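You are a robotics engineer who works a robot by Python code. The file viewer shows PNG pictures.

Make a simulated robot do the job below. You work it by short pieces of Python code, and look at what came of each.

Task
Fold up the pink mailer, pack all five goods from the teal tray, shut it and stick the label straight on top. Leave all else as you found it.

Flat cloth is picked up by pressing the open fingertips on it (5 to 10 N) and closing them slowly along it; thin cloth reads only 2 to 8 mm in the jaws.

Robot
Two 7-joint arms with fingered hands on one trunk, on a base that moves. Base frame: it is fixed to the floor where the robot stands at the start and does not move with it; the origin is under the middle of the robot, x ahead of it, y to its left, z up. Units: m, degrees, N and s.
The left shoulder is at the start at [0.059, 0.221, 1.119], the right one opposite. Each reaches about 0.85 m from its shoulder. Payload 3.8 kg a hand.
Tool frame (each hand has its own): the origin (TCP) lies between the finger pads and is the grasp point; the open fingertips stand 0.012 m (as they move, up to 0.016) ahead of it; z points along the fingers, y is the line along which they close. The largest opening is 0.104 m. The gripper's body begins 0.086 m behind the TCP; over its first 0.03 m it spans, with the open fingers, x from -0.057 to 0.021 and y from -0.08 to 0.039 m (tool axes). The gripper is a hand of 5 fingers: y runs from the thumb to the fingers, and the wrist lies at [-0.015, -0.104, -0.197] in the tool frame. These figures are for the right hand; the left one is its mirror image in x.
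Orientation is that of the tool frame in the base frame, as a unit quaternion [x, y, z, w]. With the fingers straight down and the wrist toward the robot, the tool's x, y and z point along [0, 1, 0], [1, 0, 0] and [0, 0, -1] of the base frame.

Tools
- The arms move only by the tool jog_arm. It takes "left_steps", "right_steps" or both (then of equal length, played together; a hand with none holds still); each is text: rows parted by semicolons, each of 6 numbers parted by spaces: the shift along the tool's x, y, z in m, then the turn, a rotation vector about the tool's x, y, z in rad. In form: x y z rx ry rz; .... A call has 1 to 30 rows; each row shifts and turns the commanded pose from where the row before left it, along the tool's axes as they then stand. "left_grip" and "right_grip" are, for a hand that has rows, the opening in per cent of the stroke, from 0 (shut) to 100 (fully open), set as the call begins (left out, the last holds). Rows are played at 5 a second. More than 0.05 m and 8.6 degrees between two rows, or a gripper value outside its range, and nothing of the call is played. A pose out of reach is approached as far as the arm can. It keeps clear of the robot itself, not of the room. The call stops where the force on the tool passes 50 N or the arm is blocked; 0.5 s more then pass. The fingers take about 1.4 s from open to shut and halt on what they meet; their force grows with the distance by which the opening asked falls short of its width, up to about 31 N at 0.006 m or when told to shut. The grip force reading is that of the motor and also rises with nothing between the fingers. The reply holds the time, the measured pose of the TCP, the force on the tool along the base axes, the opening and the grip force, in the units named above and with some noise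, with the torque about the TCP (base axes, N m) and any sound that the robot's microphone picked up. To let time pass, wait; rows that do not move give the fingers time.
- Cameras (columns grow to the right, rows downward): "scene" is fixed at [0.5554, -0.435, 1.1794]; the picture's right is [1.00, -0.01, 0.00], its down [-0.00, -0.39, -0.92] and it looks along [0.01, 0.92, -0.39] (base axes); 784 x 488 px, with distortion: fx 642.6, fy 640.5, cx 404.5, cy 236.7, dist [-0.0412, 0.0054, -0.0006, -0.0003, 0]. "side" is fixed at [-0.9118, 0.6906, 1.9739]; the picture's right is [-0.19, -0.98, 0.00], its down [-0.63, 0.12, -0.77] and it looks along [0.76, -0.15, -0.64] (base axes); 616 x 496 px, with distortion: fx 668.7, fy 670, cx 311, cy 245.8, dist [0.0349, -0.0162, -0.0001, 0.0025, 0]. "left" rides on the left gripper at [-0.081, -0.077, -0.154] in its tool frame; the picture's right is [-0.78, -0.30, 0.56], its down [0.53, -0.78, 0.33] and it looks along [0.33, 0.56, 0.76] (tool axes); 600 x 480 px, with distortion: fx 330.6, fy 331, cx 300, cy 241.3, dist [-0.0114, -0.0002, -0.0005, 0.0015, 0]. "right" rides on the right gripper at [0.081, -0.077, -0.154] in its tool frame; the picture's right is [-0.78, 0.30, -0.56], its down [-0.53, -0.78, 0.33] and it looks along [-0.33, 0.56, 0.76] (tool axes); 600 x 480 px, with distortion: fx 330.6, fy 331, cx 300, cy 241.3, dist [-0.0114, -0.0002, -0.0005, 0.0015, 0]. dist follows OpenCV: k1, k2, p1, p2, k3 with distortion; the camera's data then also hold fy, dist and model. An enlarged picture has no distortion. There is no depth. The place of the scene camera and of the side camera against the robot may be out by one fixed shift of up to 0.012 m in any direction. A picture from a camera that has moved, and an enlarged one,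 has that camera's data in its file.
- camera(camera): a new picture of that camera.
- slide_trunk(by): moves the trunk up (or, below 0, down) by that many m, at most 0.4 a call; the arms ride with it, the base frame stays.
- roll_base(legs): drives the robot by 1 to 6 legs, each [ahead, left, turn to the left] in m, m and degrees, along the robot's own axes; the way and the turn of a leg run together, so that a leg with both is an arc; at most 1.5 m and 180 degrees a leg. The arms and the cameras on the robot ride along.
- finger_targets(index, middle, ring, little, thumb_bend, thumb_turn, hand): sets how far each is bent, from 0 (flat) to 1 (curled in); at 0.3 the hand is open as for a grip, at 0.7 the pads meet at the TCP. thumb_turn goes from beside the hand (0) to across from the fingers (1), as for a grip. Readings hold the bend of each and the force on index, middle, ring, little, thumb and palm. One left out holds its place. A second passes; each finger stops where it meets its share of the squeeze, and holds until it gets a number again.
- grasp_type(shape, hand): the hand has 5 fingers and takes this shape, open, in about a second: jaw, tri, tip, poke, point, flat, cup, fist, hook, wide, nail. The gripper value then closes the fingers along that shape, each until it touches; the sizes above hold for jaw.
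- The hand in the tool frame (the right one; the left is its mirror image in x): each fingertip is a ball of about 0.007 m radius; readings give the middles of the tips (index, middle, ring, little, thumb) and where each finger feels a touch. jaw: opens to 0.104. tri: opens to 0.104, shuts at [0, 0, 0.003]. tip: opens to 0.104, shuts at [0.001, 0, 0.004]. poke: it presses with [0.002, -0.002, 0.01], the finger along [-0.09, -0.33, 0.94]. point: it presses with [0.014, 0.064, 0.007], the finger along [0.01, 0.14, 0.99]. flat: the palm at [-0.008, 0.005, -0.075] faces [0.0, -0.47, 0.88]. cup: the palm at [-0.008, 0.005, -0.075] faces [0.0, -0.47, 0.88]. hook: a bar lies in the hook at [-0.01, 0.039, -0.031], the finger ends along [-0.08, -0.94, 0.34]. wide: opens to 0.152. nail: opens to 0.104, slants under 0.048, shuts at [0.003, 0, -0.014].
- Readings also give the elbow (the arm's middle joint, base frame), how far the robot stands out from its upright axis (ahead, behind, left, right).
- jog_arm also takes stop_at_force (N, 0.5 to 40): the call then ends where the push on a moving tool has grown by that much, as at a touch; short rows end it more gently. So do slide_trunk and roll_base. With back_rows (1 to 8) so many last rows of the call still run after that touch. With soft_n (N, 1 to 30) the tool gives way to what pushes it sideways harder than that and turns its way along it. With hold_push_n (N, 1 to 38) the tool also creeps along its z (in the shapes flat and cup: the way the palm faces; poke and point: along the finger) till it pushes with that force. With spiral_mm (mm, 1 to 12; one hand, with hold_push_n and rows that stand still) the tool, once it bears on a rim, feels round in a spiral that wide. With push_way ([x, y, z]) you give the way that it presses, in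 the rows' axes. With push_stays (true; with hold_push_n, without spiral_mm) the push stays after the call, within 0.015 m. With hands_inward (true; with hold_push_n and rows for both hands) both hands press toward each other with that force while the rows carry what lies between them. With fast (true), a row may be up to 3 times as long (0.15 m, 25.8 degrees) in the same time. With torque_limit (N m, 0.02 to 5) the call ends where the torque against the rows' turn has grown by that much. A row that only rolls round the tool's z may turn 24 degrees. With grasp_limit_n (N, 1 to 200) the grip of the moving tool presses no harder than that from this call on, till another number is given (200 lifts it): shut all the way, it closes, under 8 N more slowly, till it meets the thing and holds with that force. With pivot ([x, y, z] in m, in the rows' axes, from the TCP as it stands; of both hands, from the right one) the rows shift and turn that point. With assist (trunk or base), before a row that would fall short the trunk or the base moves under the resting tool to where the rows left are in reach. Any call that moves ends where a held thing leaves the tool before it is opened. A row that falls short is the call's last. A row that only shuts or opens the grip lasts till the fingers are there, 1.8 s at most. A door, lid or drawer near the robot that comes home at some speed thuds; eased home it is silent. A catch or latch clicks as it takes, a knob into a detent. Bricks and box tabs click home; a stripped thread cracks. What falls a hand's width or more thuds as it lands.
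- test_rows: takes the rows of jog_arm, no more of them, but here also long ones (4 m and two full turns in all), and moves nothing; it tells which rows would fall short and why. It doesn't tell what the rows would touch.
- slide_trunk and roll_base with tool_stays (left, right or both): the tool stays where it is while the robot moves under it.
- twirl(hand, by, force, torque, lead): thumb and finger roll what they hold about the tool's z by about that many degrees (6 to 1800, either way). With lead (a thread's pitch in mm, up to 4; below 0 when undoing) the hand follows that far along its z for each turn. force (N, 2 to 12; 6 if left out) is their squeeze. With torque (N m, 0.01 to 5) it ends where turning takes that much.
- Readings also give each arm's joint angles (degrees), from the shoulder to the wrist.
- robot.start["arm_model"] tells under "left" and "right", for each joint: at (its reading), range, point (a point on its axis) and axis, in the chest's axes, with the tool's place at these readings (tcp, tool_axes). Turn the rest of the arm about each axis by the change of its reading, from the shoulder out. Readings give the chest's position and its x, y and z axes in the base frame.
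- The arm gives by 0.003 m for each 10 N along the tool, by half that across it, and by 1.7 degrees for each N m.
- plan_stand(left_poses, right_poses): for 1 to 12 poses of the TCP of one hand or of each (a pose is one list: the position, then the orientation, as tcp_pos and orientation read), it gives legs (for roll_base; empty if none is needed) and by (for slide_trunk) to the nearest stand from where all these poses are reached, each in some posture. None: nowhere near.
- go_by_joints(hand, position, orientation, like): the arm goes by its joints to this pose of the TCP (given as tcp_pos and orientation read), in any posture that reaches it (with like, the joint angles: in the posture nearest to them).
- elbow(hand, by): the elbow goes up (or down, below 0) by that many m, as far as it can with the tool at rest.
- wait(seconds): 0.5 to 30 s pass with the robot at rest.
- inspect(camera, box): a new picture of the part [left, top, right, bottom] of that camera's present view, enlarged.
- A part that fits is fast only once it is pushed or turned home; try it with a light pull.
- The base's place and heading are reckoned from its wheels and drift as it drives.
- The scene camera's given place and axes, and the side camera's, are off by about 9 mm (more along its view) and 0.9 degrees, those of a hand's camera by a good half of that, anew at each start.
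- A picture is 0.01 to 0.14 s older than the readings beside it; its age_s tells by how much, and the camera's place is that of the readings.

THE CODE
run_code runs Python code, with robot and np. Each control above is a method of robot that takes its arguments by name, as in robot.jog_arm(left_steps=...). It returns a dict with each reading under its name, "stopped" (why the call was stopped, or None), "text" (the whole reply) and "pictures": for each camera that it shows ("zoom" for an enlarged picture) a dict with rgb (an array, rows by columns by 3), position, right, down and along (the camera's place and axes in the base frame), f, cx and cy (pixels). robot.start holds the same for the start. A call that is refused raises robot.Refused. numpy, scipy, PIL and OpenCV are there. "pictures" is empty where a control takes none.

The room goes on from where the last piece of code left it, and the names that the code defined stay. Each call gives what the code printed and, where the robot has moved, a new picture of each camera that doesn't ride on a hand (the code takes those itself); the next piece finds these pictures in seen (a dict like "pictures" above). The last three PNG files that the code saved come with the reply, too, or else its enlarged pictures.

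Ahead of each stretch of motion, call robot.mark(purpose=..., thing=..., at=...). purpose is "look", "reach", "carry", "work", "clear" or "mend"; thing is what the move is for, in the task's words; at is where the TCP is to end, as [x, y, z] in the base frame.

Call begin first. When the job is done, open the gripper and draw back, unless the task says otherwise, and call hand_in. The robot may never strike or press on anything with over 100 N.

Request:
begin()

```text
The code runs in /workdir/runs/start0.
t: 0.0
left_tcp_pos: [0.4289, 0.4137, 1.0325]
left_orientation: [0.708, 0.707, 0.0, 0.0]
left_wrist_force: [0.2, 0.3, 0.2]
left_torque: [0.02, 0.02, 0.0]
left_width: 0.1039
left_grip_force: 0.0
left_shape: jaw
left_bend: [0.3, 0.3, 0.3, 0.3, 0.3, 0.97]
left_finger forces: [0.0, 0.0, 0.0, 0.0, 0.0, 0.0]
left_fingertips: [[-0.0062, 0.0579, 0.0025], [0.0106, 0.0593, 0.0037], [0.0289, 0.0602, 0.0], [0.0428, 0.0571, -0.0193], [-0.0002, -0.0591, 0.0018]]
left_joint angles: [19.5, 58.7, 30.4, 121.8, 65.8, -103.4, 13.4]
left_elbow: [0.1083, 0.4759, 0.9851]
right_tcp_pos: [0.517, -0.0092, 1.013]
right_orientation: [0.708, 0.707, -0.001, 0.0]
right_wrist_force: [-1.0, 0.6, 0.1]
right_torque: [-0.01, -0.01, -0.01]
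right_width: 0.1036
right_grip_force: 0.0
right_shape: jaw
right_bend: [0.3, 0.3, 0.3, 0.3, 0.3, 0.97]
right_finger forces: [0.1, 0.1, 0.0, 0.1, 0.0, 0.1]
right_fingertips: [[0.0063, 0.058, 0.0027], [-0.012, 0.0585, 0.0043], [-0.0277, 0.0587, -0.0002], [-0.0432, 0.0566, -0.0193], [-0.0007, -0.0589, 0.0021]]
right_joint angles: [96.6, 27.0, -71.5, 107.8, -124.4, 98.2, -107.7]
right_elbow: [0.332, -0.3272, 1.1122]
trunk travel left (down, up): [-0.2, 0.256]
robot x, y, heading: [-0.0022, -0.002, -0.1]
stands out: [0.593, 0.383, 0.55, 0.394]
chest position: [0.021, 0.0007, 1.1258]
chest axes: [[0.9851, 0.0, -0.1722], [0.0, 1.0, -0.0001], [0.1722, 0.0001, 0.9851]]
at 0 s; pictures: scene, side
```

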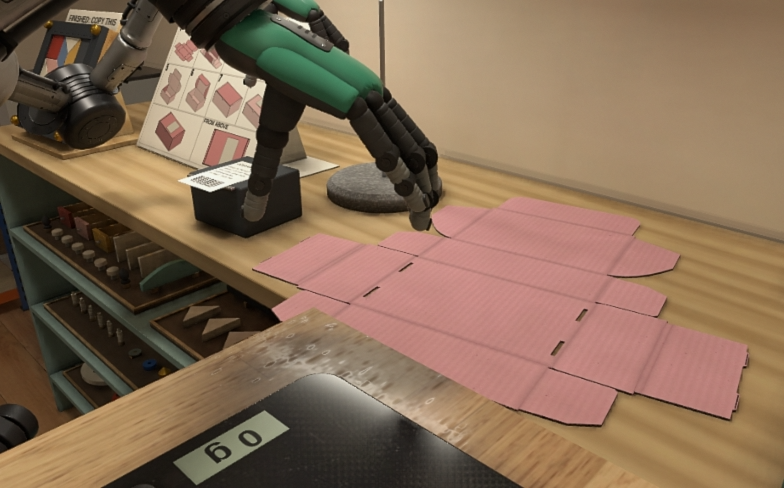

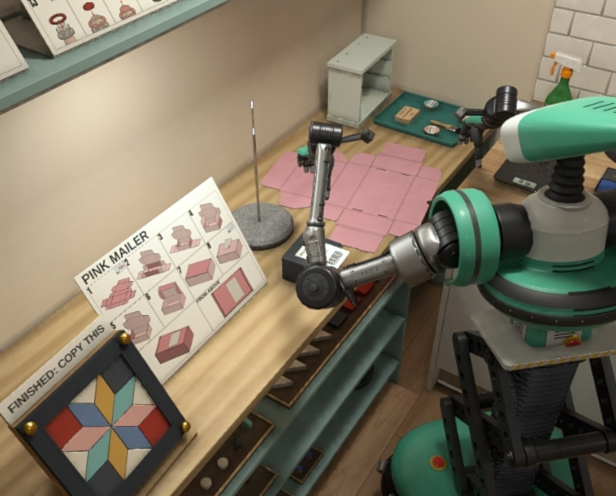

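```python
import numpy as np, json
from PIL import Image
print(robot.start.keys())
print({k:(v if k not in('pictures','text') else None) for k,v in robot.start.items()})
for k,p in robot.start['pictures'].items():
    print(k,{a:b for a,b in p.items() if a!='rgb'})
r=robot.inspect(camera='side',box=[60,170,280,390])
r=robot.inspect(camera='side',box=[360,70,500,180])
r=robot.inspect(camera='scene',box=[130,20,330,200])
```

```text
dict_keys(['stopped', 'text', 't', 'left_tcp_pos', 'left_orientation', 'left_wrist_force', 'left_torque', 'left_width', 'left_grip_force', 'left_shape', 'left_bend', 'left_finger forces', 'left_fingertips', 'left_joint angles', 'left_elbow', 'right_tcp_pos', 'right_orientation', 'right_wrist_force', 'right_torque', 'right_width', 'right_grip_force', 'right_shape', 'right_bend', 'right_finger forces', 'right_fingertips', 'right_joint angles', 'right_elbow', 'trunk travel left (down, up)', 'robot x, y, heading', 'stands out', 'chest position', 'chest axes', 'pictures', 'arm_model'])
{'stopped': None, 'text': None, 't': 0.0, 'left_tcp_pos': [0.4289, 0.4137, 1.0325], 'left_orientation': [0.708, 0.707, 0.0, 0.0], 'left_wrist_force': [0.2, 0.3, 0.2], 'left_torque': [0.02, 0.02, 0.0], 'left_width': 0.1039, 'left_grip_force': 0.0, 'left_shape': 'jaw', 'left_bend': [0.3, 0.3, 0.3, 0.3, 0.3, 0.97], 'left_finger forces': [0.0, 0.0, 0.0, 0.0, 0.0, 0.0], 'left_fingertips': [[-0.0062, 0.0579, 0.0025], [0.0106, 0.0593, 0.0037], [0.0289, 0.0602, 0.0], [0.0428, 0.0571, -0.0193], [-0.0002, -0.0591, 0.0018]], 'left_joint angles': [19.5, 58.7, 30.4, 121.8, 65.8, -103.4, 13.4], 'left_elbow': [0.1083, 0.4759, 0.9851], 'right_tcp_pos': [0.517, -0.0092, 1.013], 'right_orientation': [0.708, 0.707, -0.001, 0.0], 'right_wrist_force': [-1.0, 0.6, 0.1], 'right_torque': [-0.01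, -0.01, -0.01], 'right_width': 0.1036, 'right_grip_force': 0.0, 'right_shape': 'jaw', 'right_bend': [0.3, 0.3, 0.3, 0.3, 0.3, 0.97], 'right_finger forces': [0.1, 0.1, 0.0, 0.1, 0.0, 0.1], 'right_fingertips': [[0.0063, 0.058, 0.0027], [-0.012, 0.0585, 0.0043], [-0.0277, 0.0587, -0.0002], [-0.0432, 0.0566, -0.0193], [-0.0007, -0.0589, 0.0021]], 'right_joint angles': [96.6, 27.0, -71.5, 107.8, -124.4, 98.2, -107.7], 'right_elbow': [0.332, -0.3272, 1.1122], 'trunk travel left (down, up)': [-0.2, 0.256], 'robot x, y, heading': [-0.0022, -0.002, -0.1], 'stands out': [0.593, 0.383, 0.55, 0.394], 'chest position': [0.021, 0.0007, 1.1258], 'chest axes': [[0.9851, 0.0, -0.1722], [0.0, 1.0, -0.0001], [0.1722, 0.0001, 0.9851]], 'pictures': None, 'arm_model': {'left': {'at': [19.45, 58.65, 30.44, 121.81, 65.75, -103.41, 13.44], 'range': [[-66.0, 170.0], [-23.0, 147.0], [-147.0, 147.0], [2.0, 144.0], [-164.0, 164.0], [-115.0, 115.0], [-172.0, 172.0]], 'point': [[0.0397, 0.152, 0.0002], [0.0397, 0.221, 0.0002], [0.0549, 0.2958, -0.0427], [0.1101, 0.4782, -0.1224], [0.1749, 0.48, -0.0347], [0.2813, 0.4296, 0.1547], [0.3214, 0.4296, 0.1171]], 'axis': [[0.0, -1.0, -0.0001], [0.9428, 0.0, 0.3333], [-0.1734, -0.8541, 0.4904], [0.7231, -0.4485, -0.5254], [-0.4768, 0.2262, -0.8494], [-0.1587, -0.9726, -0.1699], [-0.7304, -0.0001, 0.683]], 'slides': [False, False, False, False, False, False, False], 'tcp': [0.4181, 0.4146, -0.0216], 'tool_axes': [[-0.0001, 1.0, 0.0001], [0.9851, 0.0001, 0.1722], [0.1722, 0.0001, -0.9851]]}, 'right': {'at': [96.6, 26.97, -71.48, 107.78, -124.41, 98.15, -107.66], 'range': [[-66.0, 170.0], [-23.0, 147.0], [-147.0, 147.0], [2.0, 144.0], [-164.0, 164.0], [-115.0, 115.0], [-172.0, 172.0]], 'point': [[0.0397, -0.1522, 0.0002], [0.0397, -0.2212, 0.0002], [0.1172, -0.2609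, 0.0092], [0.3098, -0.3287, 0.041], [0.3489, -0.2348, 0.0804], [0.3716, -0.0245, 0.151], [0.4117, -0.0245, 0.1134]], 'axis': [[0.0, -1.0, -0.0001], [0.1152, 0.0001, -0.9933], [0.8853, -0.4536, 0.1027], [-0.2524, -0.2832, 0.9252], [0.1016, 0.9432, 0.3164], [-0.6513, 0.3035, -0.6955], [0.73, 0.0003, -0.6834]], 'slides': [False, False, False, False, False, False, False], 'tcp': [0.5083, -0.0094, -0.0254], 'tool_axes': [[-0.0002, 1.0, 0.0003], [0.9852, 0.0001, 0.1717], [0.1717, 0.0003, -0.9851]]}}}
scene {'position': array([ 0.5554, -0.435 ,  1.1794]), 'right': array([ 1.    , -0.0086,  0.    ]), 'down': array([-0.0033, -0.3897, -0.9209]), 'along': array([ 0.0079,  0.9209, -0.3897]), 'f': 642.6, 'cx': 404.5, 'cy': 236.7, 'fy': 640.5, 'dist': array([-0.0412,  0.0054, -0.0006, -0.0003,  0.    ]), 'model': 'radial', 'age_s': 0.04}
right {'position': array([0.4389, 0.0709, 1.168 ]), 'right': array([ 0.2951, -0.7762,  0.5571]), 'down': array([-0.7777, -0.5339, -0.3318]), 'along': array([ 0.555 , -0.3354, -0.7613]), 'f': 330.6, 'cx': 300.0, 'cy': 241.3, 'fy': 331.0, 'dist': array([-0.0114, -0.0002, -0.0005,  0.0015,  0.    ]), 'model': 'radial', 'age_s': 0.016}
left {'position': array([0.3523, 0.3339, 1.1854]), 'right': array([-0.2964, -0.7762, -0.5564]), 'down': array([-0.7772,  0.5346, -0.3319]), 'along': array([ 0.555 ,  0.3341, -0.7618]), 'f': 330.6, 'cx': 300.0, 'cy': 241.3, 'fy': 331.0, 'dist': array([-0.0114, -0.0002, -0.0005,  0.0015,  0.    ]), 'model': 'radial', 'age_s': 0.044}
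side {'position': array([-0.9118,  0.6906,  1.9739]), 'right': array([-0.189, -0.982,  0.   ]), 'down': array([-0.6257,  0.1204, -0.7707]), 'along': array([ 0.7568, -0.1456, -0.6372]), 'f': 668.7, 'cx': 311.0, 'cy': 245.8, 'fy': 670.0, 'dist': array([ 0.0349, -0.0162, -0.0001,  0.0025,  0.    ]), 'model': 'radial', 'age_s': 0.026}
at 0 s; pictures: 002_zoom.png, 003_zoom.png, 004_zoom.png
```

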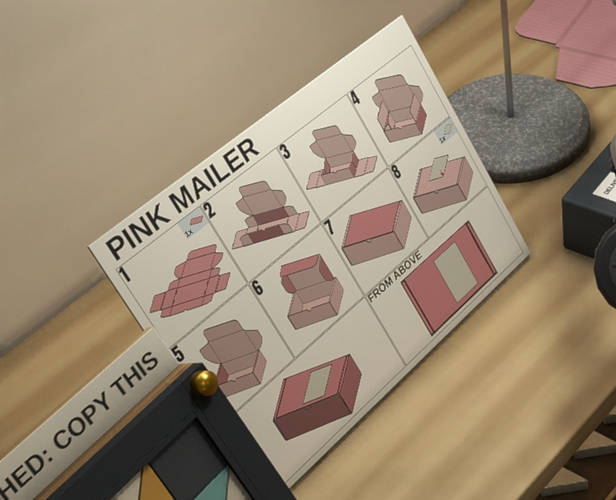

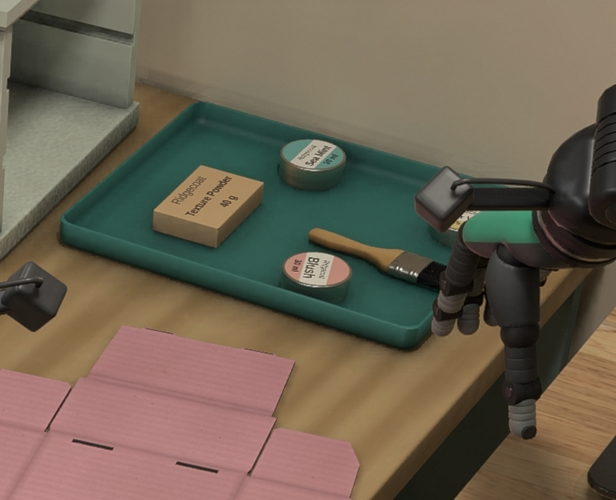

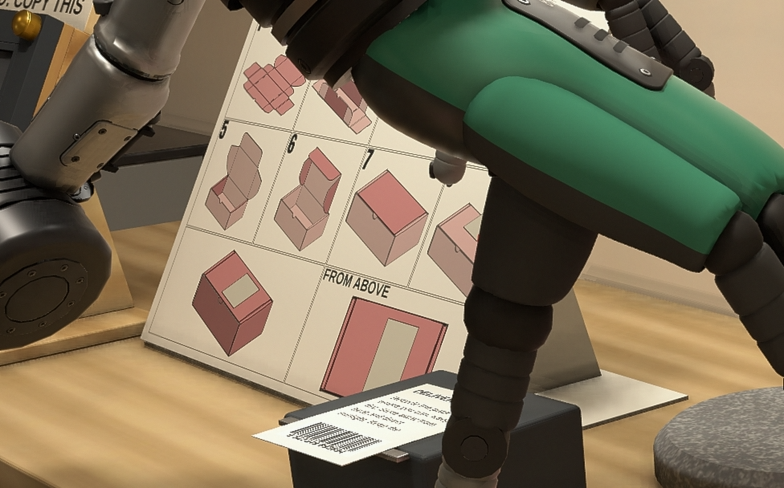

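```python
r=robot.inspect(camera='side',box=[85,225,185,325])
r=robot.inspect(camera='side',box=[160,185,260,285])
r=robot.inspect(camera='side',box=[110,270,220,380])
```

```text
at 0 s; pictures: 005_zoom.png, 006_zoom.png, 007_zoom.png
```

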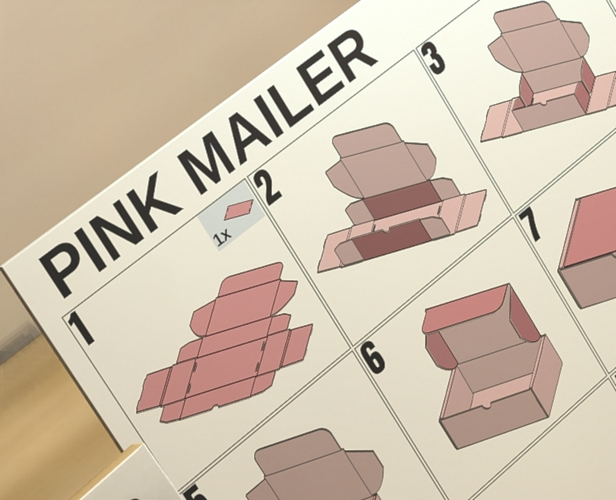

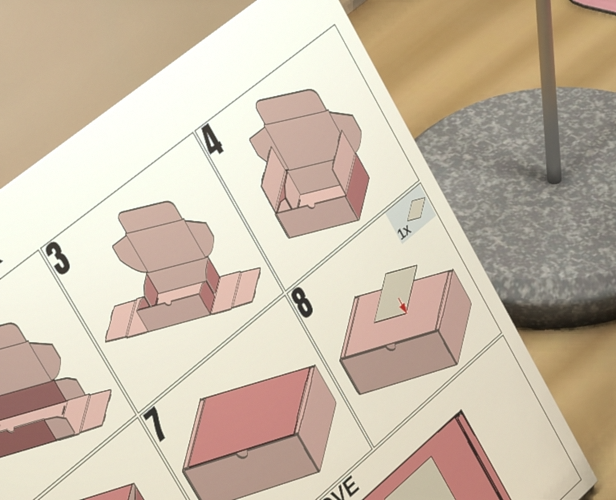

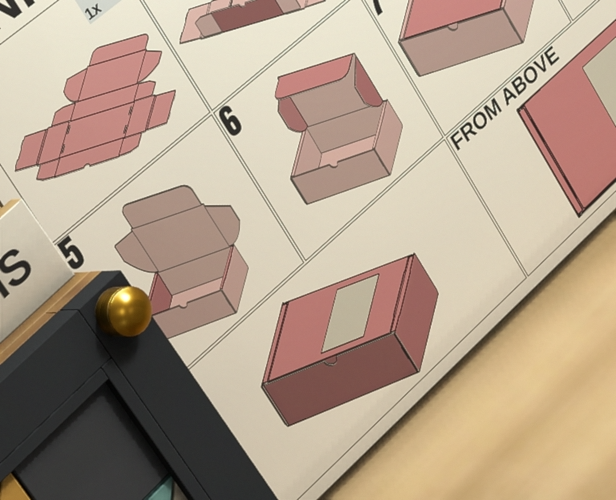

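```python
def save(p,name):
    Image.fromarray(p['rgb']).save(name)
PL=robot.camera(camera='left')['pictures']['left']; save(PL,'l.png')
PR=robot.camera(camera='right')['pictures']['right']; save(PR,'r.png')
```

```text
at 0 s; pictures: l.png, r.png
```

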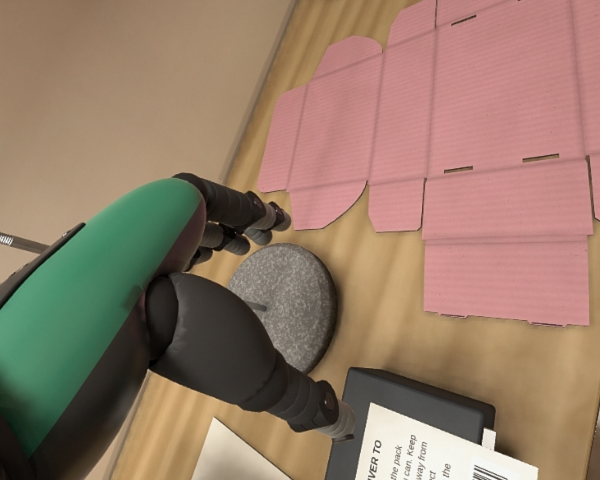

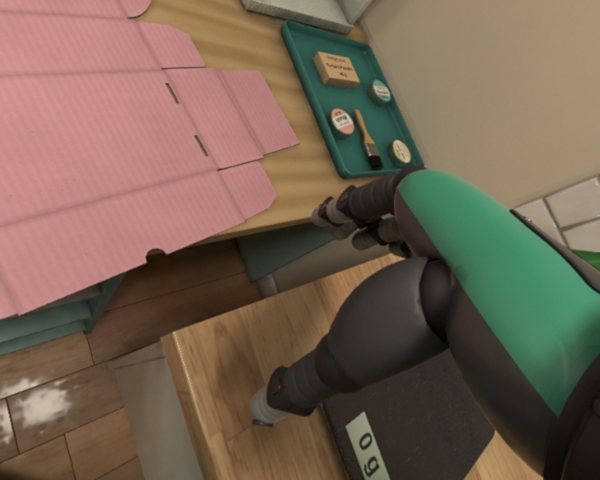

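```python
import cv2
from scipy.spatial.transform import Rotation as Rot
np.set_printoptions(precision=4,suppress=True,linewidth=150)
def Kd(p):
    K=np.array([[p['f'],0,p['cx']],[0,p.get('fy',p['f']),p['cy']],[0,0,1.]])
    d=np.array(p.get('dist',np.zeros(5)),float)
    return K,d
def Rc(p):
    R=np.array([p['right'],p['down'],p['along']],float)
    u,s,vt=np.linalg.svd(R); return u@vt
def ray(p,uv):
    K,d=Kd(p); n=cv2.undistortPoints(np.array(uv,float).reshape(-1,1,2),K,d).reshape(-1,2)
    v=np.c_[n,np.ones(len(n))]@Rc(p); return v/np.linalg.norm(v,axis=1)[:,None]
def onz(p,uv,z):
    v=ray(p,uv); o=np.array(p['position']); t=(z-o[2])/v[:,2]; return o+v*t[:,None]
def proj(p,X):
    K,d=Kd(p); X=np.array(X,float).reshape(-1,3); Xc=(X-np.array(p['position']))@Rc(p).T
    return cv2.projectPoints(Xc,np.zeros(3),np.zeros(3),K,d)[0].reshape(-1,2)
def tri(obs):
    A=np.zeros((3,3));b=np.zeros(3)
    for p,uv in obs:
        v=ray(p,uv)[0];M=np.eye(3)-np.outer(v,v);A+=M;b+=M@np.array(p['position'])
    X=np.linalg.solve(A,b)
    return X,[np.round(proj(p,X)[0]-uv,1) for p,uv in obs]
PS=robot.camera(camera='scene')['pictures']['scene']; PD=robot.camera(camera='side')['pictures']['side']
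P0=dict(scene=PS,side=PD,left=PL,right=PR)
# slots
for nm,obs in dict(
 slotL_back=[(PL,(458.5,169.5)),(PS,(406,267))],
 slotL_front=[(PL,(541,157.5)),(PS,(371,291.5))],
 slotR_back=[(PR,(171.5,93)),(PS,(582,315)),(PL,(463,20))],
 slotR_front=[(PR,(201,145)),(PS,(558,348))],
 cornerLb=[(PL,(424,311)),(PS,(320,233.5))],
 cornerLf=[(PL,(590,325)),(PS,(252,269))],
 cornerRb=[(PR,(260,71)),(PS,(748,344))],
 cornerRf=[(PR,(299,144)),(PS,(731,418))]).items():
    print(nm,*tri(obs))
robot.inspect(camera='side',box=[250,130,450,290])
```

```text
slotL_back [0.5636 0.2777 0.8374] [array([0.2, 0.2]), array([ 0.2, -0.1])]
slotL_front [0.5236 0.2151 0.8368] [array([0.8, 0.5]), array([ 0.7, -0.3])]
slotR_back [0.7509 0.1564 0.8375] [array([-2.9, -0.3]), array([1.8, 0.3]), array([ 1.5, -1.7])]
slotR_front [0.7097 0.0916 0.8402] [array([-0.6,  1.5]), array([ 1.5, -1.3])]
cornerLb [0.4457 0.3859 0.8373] [array([0.1, 0.1]), array([ 0.1, -0. ])]
cornerLf [0.3756 0.2774 0.8355] [array([2.1, 1.6]), array([ 1.4, -0.2])]
cornerRb [0.8933 0.088  0.8433] [array([ 0., -0.]), array([-0.,  0.])]
cornerRf [ 0.8272 -0.0162  0.8384] [array([ 0.1, -0.2]), array([-0.3,  0.3])]
at 0 s; pictures: 012_zoom.png
```

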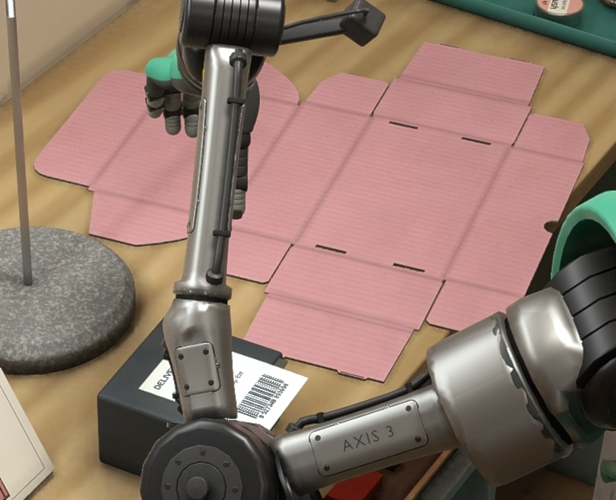

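```python
ang=np.radians(-33.0)
C0=np.array([0.637,0.1852,0.838])
def frame(c,a):
    return np.array(c),np.array([np.cos(a),np.sin(a),0]),np.array([-np.sin(a),np.cos(a),0])
def ortho(p,z,ur,vr,res=0.001,c=C0,a=ang,grid=0.05,name=None):
    c,U,V=frame(c,a)
    us=np.arange(ur[0],ur[1],res); vs=np.arange(vr[1],vr[0],-res)
    uu,vv=np.meshgrid(us,vs)
    X=c[None]+uu.reshape(-1,1)*U+vv.reshape(-1,1)*V; X[:,2]=z
    K,d=Kd(p); Xc=(X-np.array(p['position']))@Rc(p).T
    ok=Xc[:,2]>0.02; x=Xc[:,0]/np.maximum(Xc[:,2],0.02); y=Xc[:,1]/np.maximum(Xc[:,2],0.02); r2=x*x+y*y
    ok&=r2<2.5
    rad=1+d[0]*r2+d[1]*r2*r2+d[4]*r2**3
    xd=x*rad+2*d[2]*x*y+d[3]*(r2+2*x*x); yd=y*rad+d[2]*(r2+2*y*y)+2*d[3]*x*y
    mx=np.where(ok,K[0,0]*xd+K[0,2],-10).reshape(uu.shape).astype(np.float32); my=np.where(ok,K[1,1]*yd+K[1,2],-10).reshape(uu.shape).astype(np.float32)
    im=cv2.remap(np.ascontiguousarray(p['rgb']),mx,my,cv2.INTER_CUBIC)
    if grid:
        ov=im.copy()
        for g in np.arange(np.ceil(ur[0]/grid)*grid,ur[1],grid):
            x=int(round((g-ur[0])/res)); cv2.line(ov,(x,0),(x,im.shape[0]),(0,255,255),1); cv2.putText(im,'%d'%round(g*1000),(x+2,12),0,0.4,(255,255,255),1);cv2.putText(ov,'%d'%round(g*1000),(x+2,12),0,0.4,(255,255,255),1)
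        for g in np.arange(np.ceil(vr[0]/grid)*grid,vr[1],grid):
            y=int(round((vr[1]-g)/res)); cv2.line(ov,(0,y),(im.shape[1],y),(0,255,255),1); cv2.putText(im,'%d'%round(g*1000),(2,y-2),0,0.4,(255,255,255),1);cv2.putText(ov,'%d'%round(g*1000),(2,y-2),0,0.4,(255,255,255),1)
        im=cv2.addWeighted(ov,0.3,im,0.7,0)
    if name: Image.fromarray(im).save(name)
    return im
for k in ['left','right','scene']:
    ortho(P0[k],0.838,(-0.5,0.65),(-0.35,0.45),name='o_%s.png'%k)
```

```text
at 0 s; pictures: o_left.png, o_right.png, o_scene.png
```

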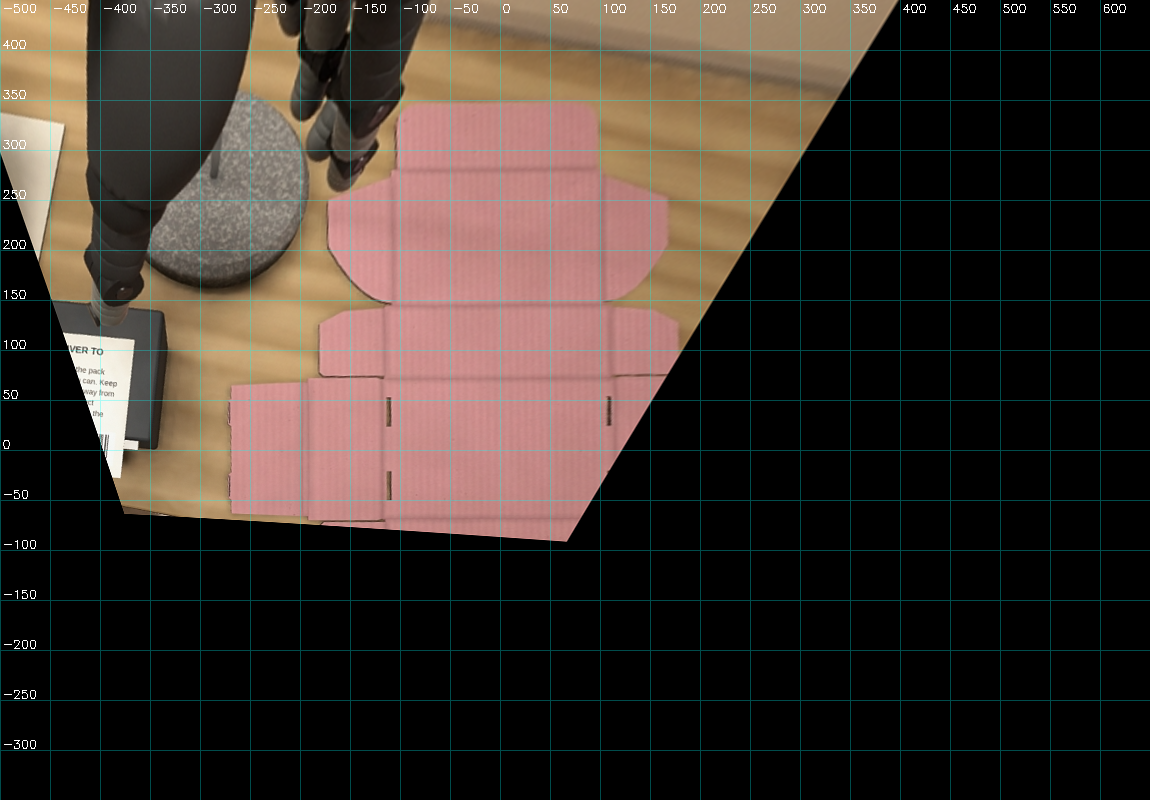

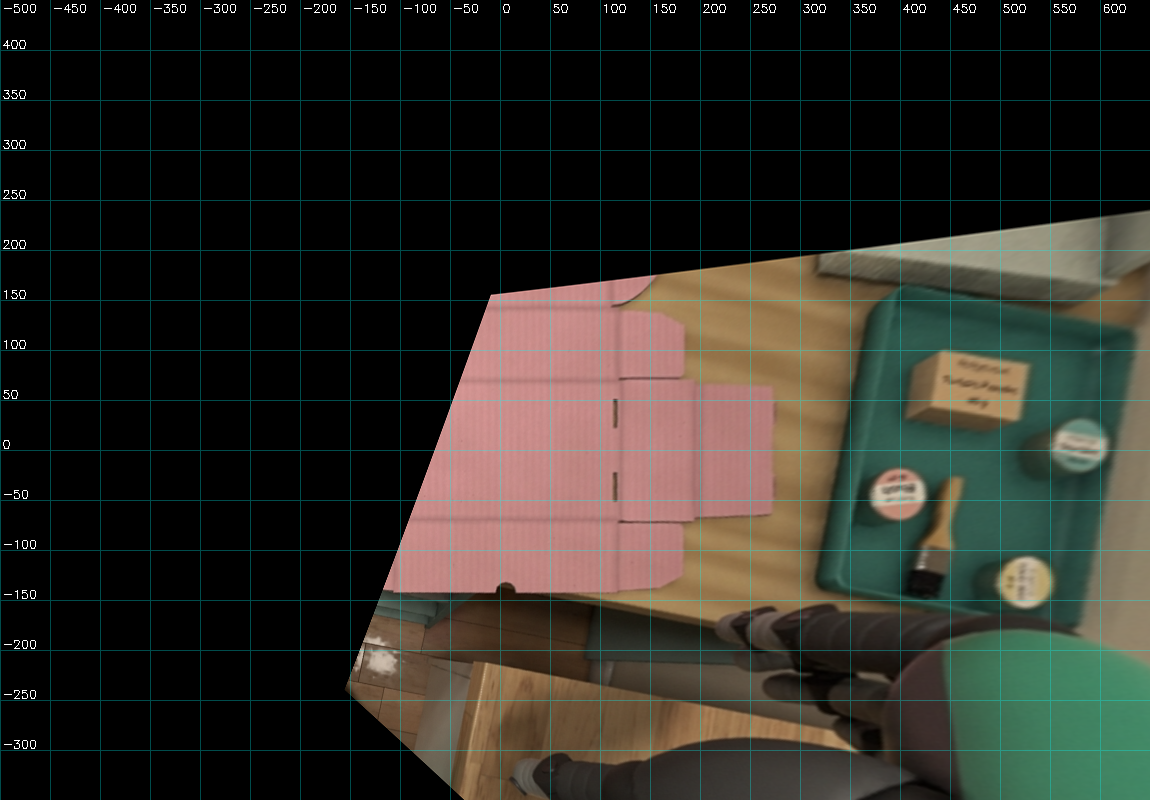

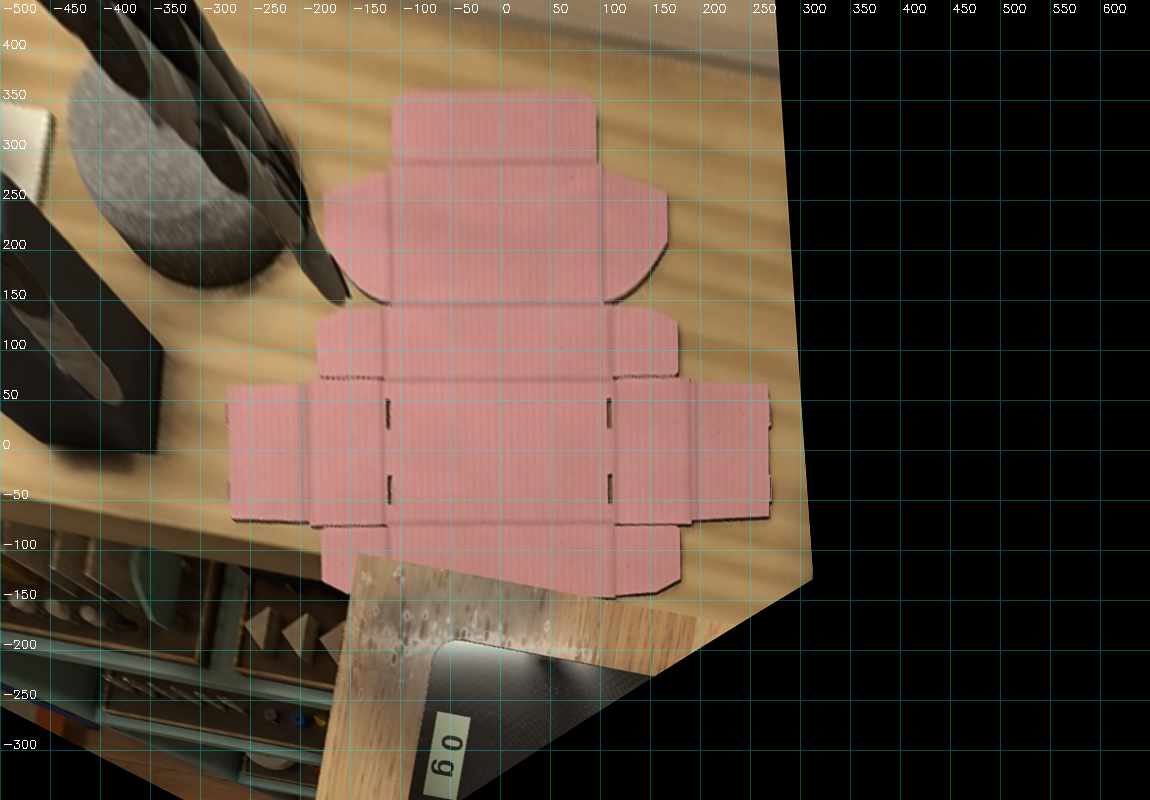

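```python
Image.fromarray(PD['rgb']).resize((1232,992),Image.LANCZOS).save('side2.png')
Image.fromarray(PS['rgb']).resize((1568,976),Image.LANCZOS).save('scene2.png')
Image.fromarray(PR['rgb']).resize((1200,960),Image.LANCZOS).save('r2.png')
print(tri([(PS,(313,308)),(PR,(172,332))]))
print(tri([(PS,(174,463)),(PR,(345,426))]),tri([(PS,(264,411)),(PR,(345,426))]))
```

```text
(array([0.4877, 0.0285, 0.9207]), [array([ 4.2, -1.1]), array([-1.6,  5.1])])
(array([ 0.4572, -0.1491,  0.9232]), [array([53.3, -7.4]), array([ 3.6, 39.8])]) (array([ 0.4781, -0.1261,  0.937 ]), [array([ 5.4, -0.7]), array([-0.1,  4.4])])
at 0 s; pictures: side2.png, scene2.png, r2.png
```

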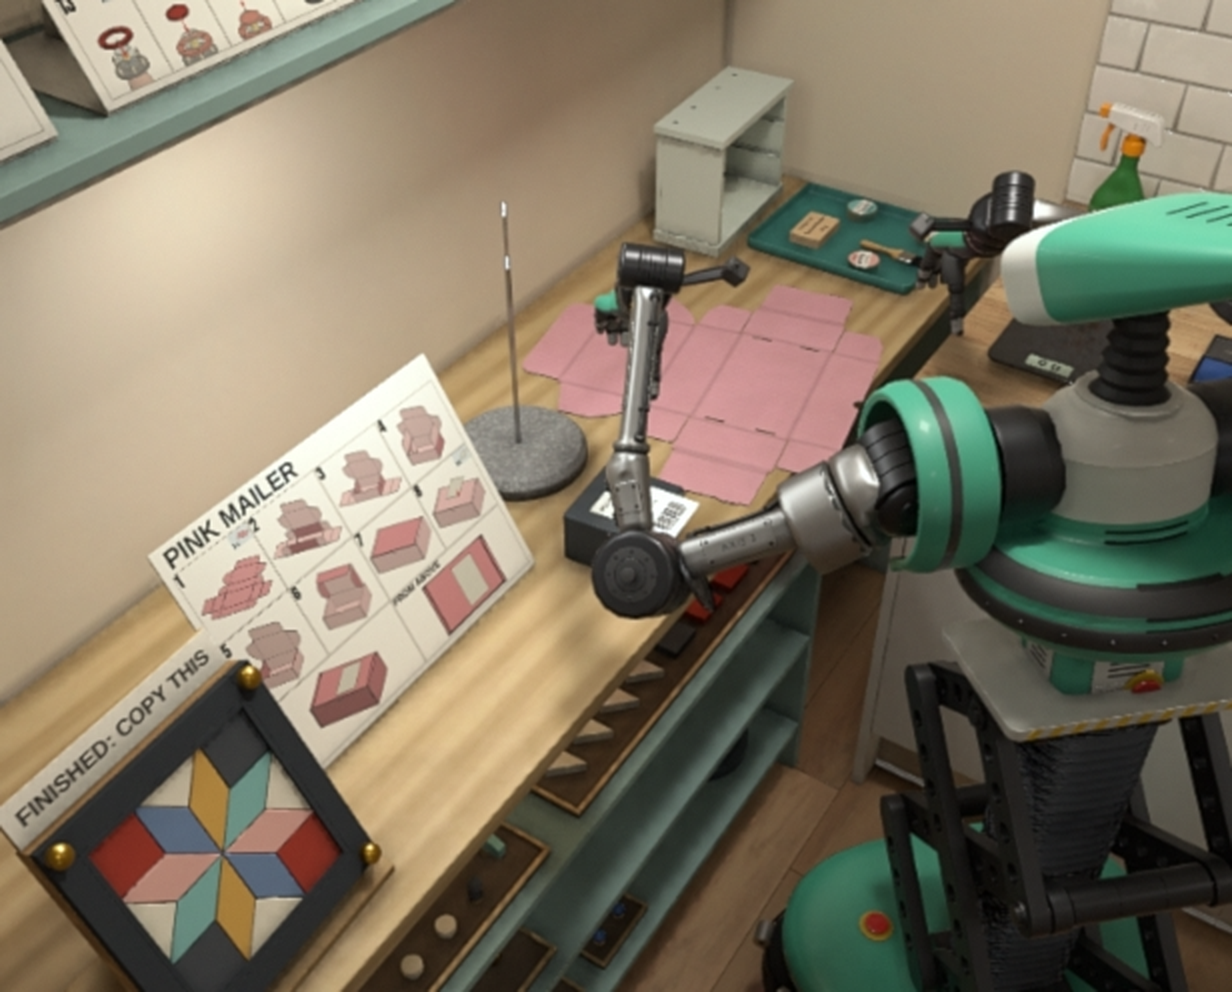

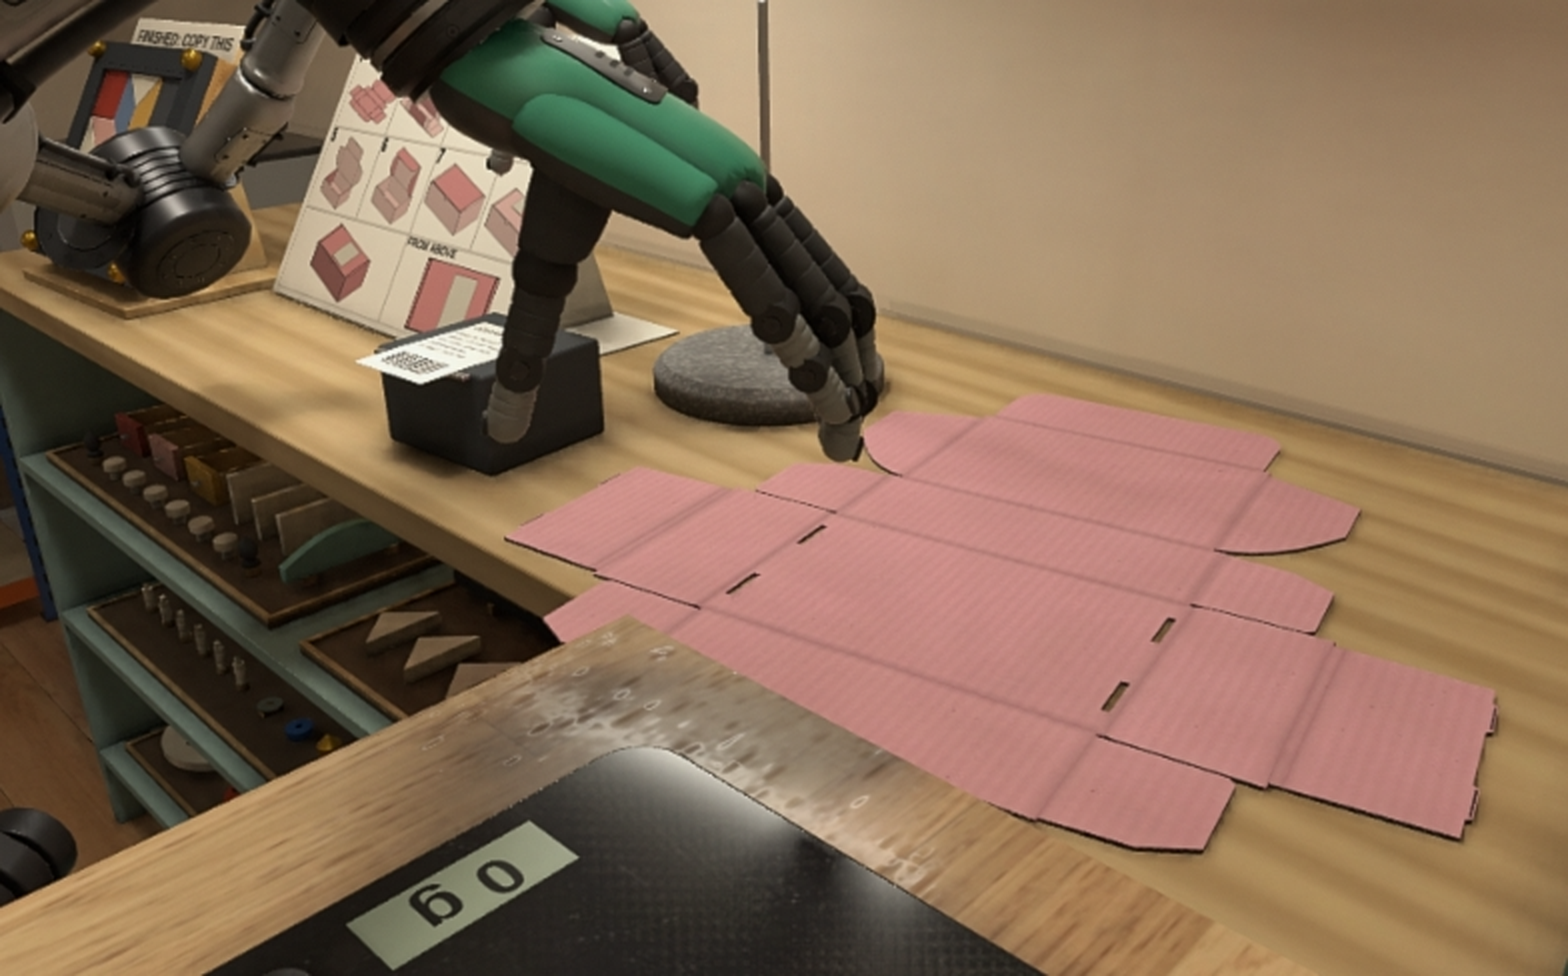

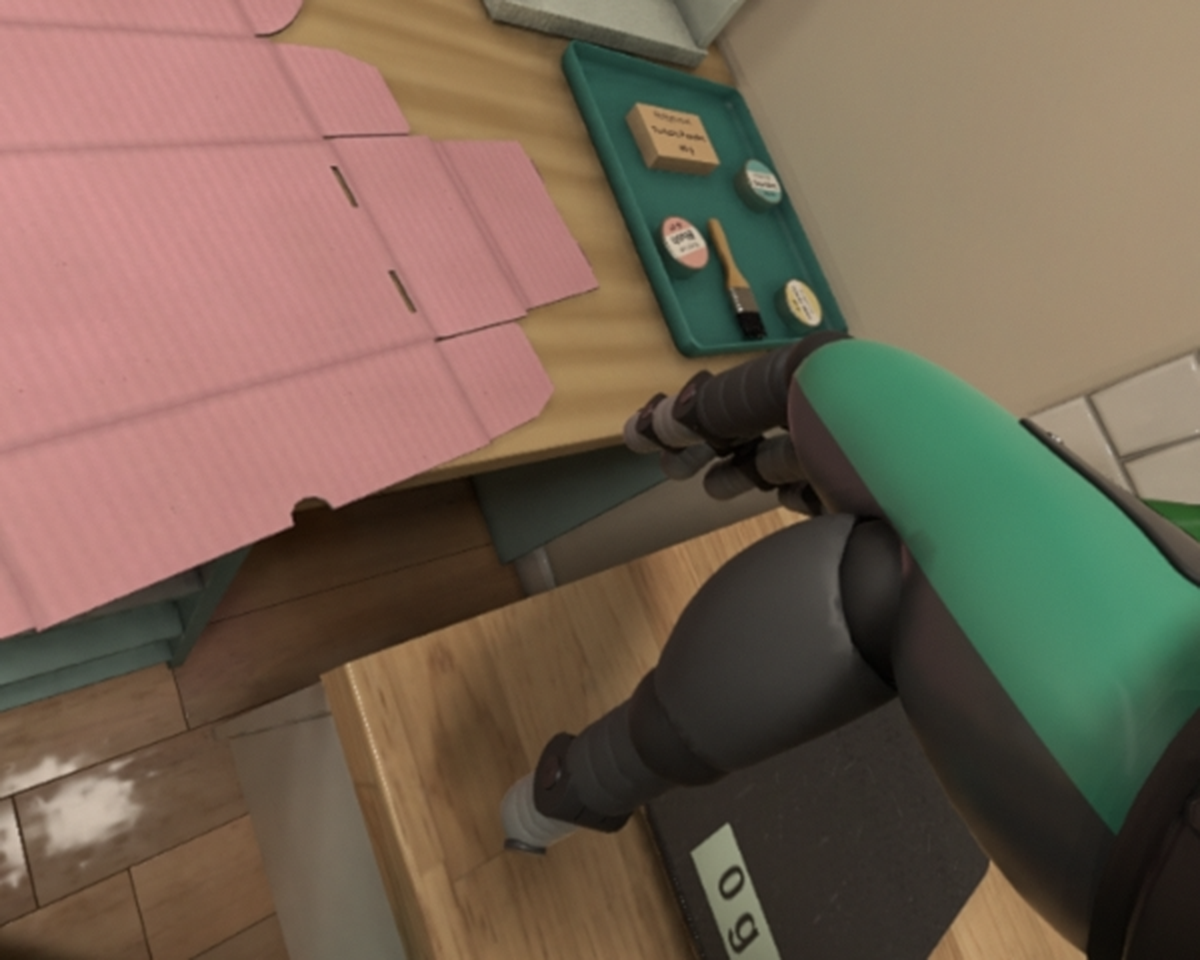

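```python
Z1=robot.inspect(camera='scene',box=[620,320,770,430])['pictures']['zoom']
Z2=robot.inspect(camera='scene',box=[570,200,710,330])['pictures']['zoom']
Z3=robot.inspect(camera='scene',box=[240,220,400,330])['pictures']['zoom']
```

```text
at 0 s; pictures: 013_zoom.png, 014_zoom.png, 015_zoom.png
```

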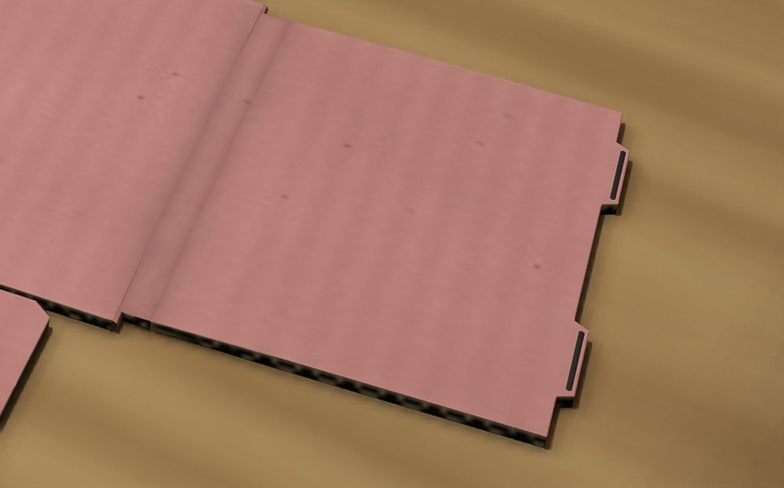

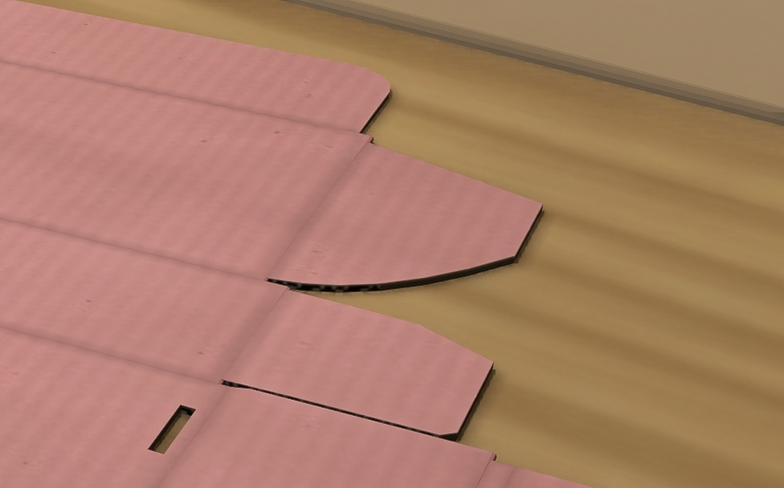

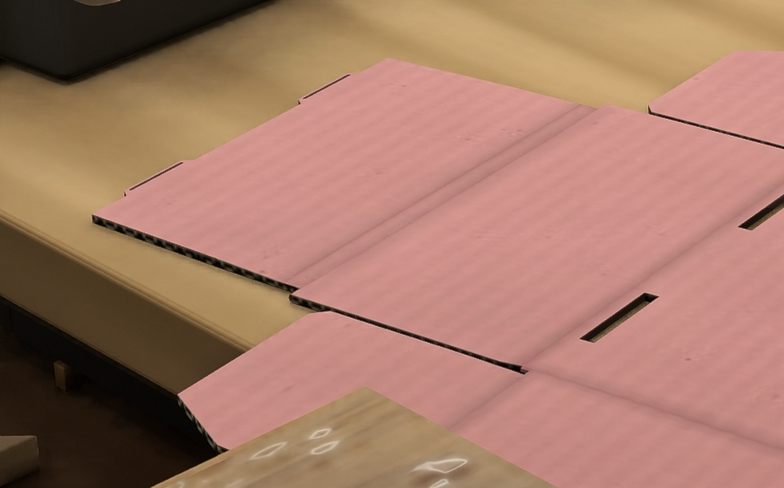

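```python
Z4=robot.inspect(camera='left',box=[410,225,600,340])['pictures']['zoom']
Z5=robot.inspect(camera='left',box=[240,150,440,260])['pictures']['zoom']
Z6=robot.inspect(camera='scene',box=[220,80,460,240])['pictures']['zoom']
```

```text
at 0 s; pictures: 016_zoom.png, 017_zoom.png, 018_zoom.png
```

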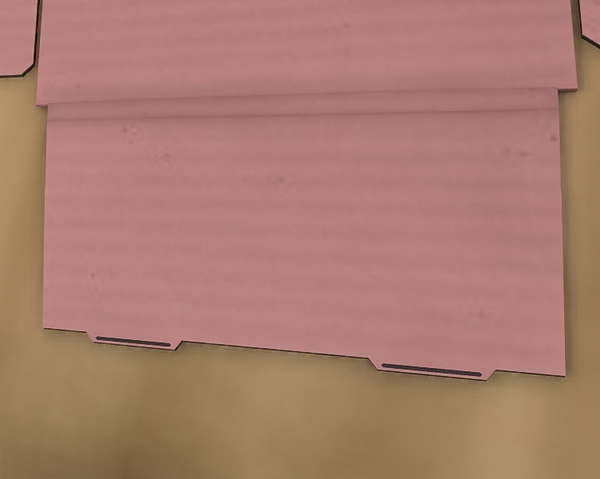

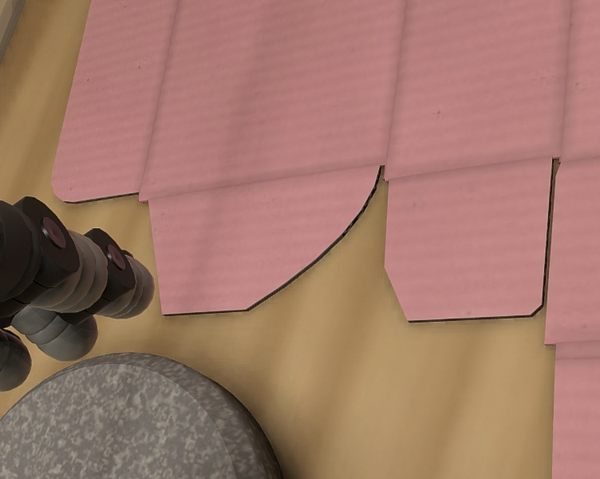

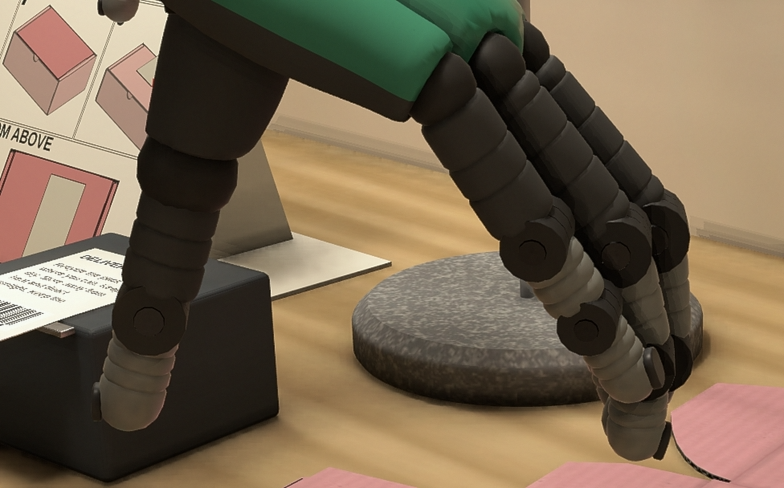

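```python
def toB(X,c=None,a=None):
    c,U,V=frame(C0 if c is None else c,ang if a is None else a); X=np.atleast_2d(X)-c
    return np.c_[X@U,X@V,X[:,2]]
for z in [0.0,0.1,0.2]:
    print(z,onz(PD,[(381,475),(392,460),(410,432),(440,420)],z))
print('counter foot',onz(PD,[(428,390)],0.0),'bench foot',onz(PD,[(400,383)],0.0))
print('bench edge',onz(PD,[(180,480),(300,345),(490,135)],0.835))
print('pole',tri([(PD,(259.5,221)),(PL,(265,308))]),tri([(PD,(252,102)),(PS,(381,0))]))
Z=robot.inspect(camera='side',box=[360,290,616,496])
Z=robot.inspect(camera='right',box=[270,10,440,190])
Z=robot.inspect(camera='left',box=[320,350,560,480])
```

```text
0.0 [[ 0.2381  0.2372  0.    ]
 [ 0.2846  0.1864  0.    ]
 [ 0.378   0.0945  0.    ]
 [ 0.4059 -0.0238  0.    ]]
0.1 [[0.1799 0.2602 0.1   ]
 [0.224  0.2119 0.1   ]
 [0.3127 0.1247 0.1   ]
 [0.3392 0.0124 0.1   ]]
0.2 [[0.1216 0.2832 0.2   ]
 [0.1634 0.2374 0.2   ]
 [0.2473 0.1549 0.2   ]
 [0.2724 0.0486 0.2   ]]
counter foot [[ 0.5386 -0.0248  0.    ]] bench foot [[0.5885 0.0665 0.    ]]
bench edge [[-0.1874  0.8016  0.835 ]
 [ 0.0999  0.5214  0.835 ]
 [ 0.8947 -0.262   0.835 ]]
pole (array([0.533 , 0.5541, 0.8649]), [array([0.4, 0.6]), array([-1.5, -0.6])]) (array([0.5483, 0.5505, 1.1702]), [array([ 2.5, 16.4]), array([ 12.5, -25.7])])
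at 0 s; pictures: 019_zoom.png, 020_zoom.png, 021_zoom.png
```

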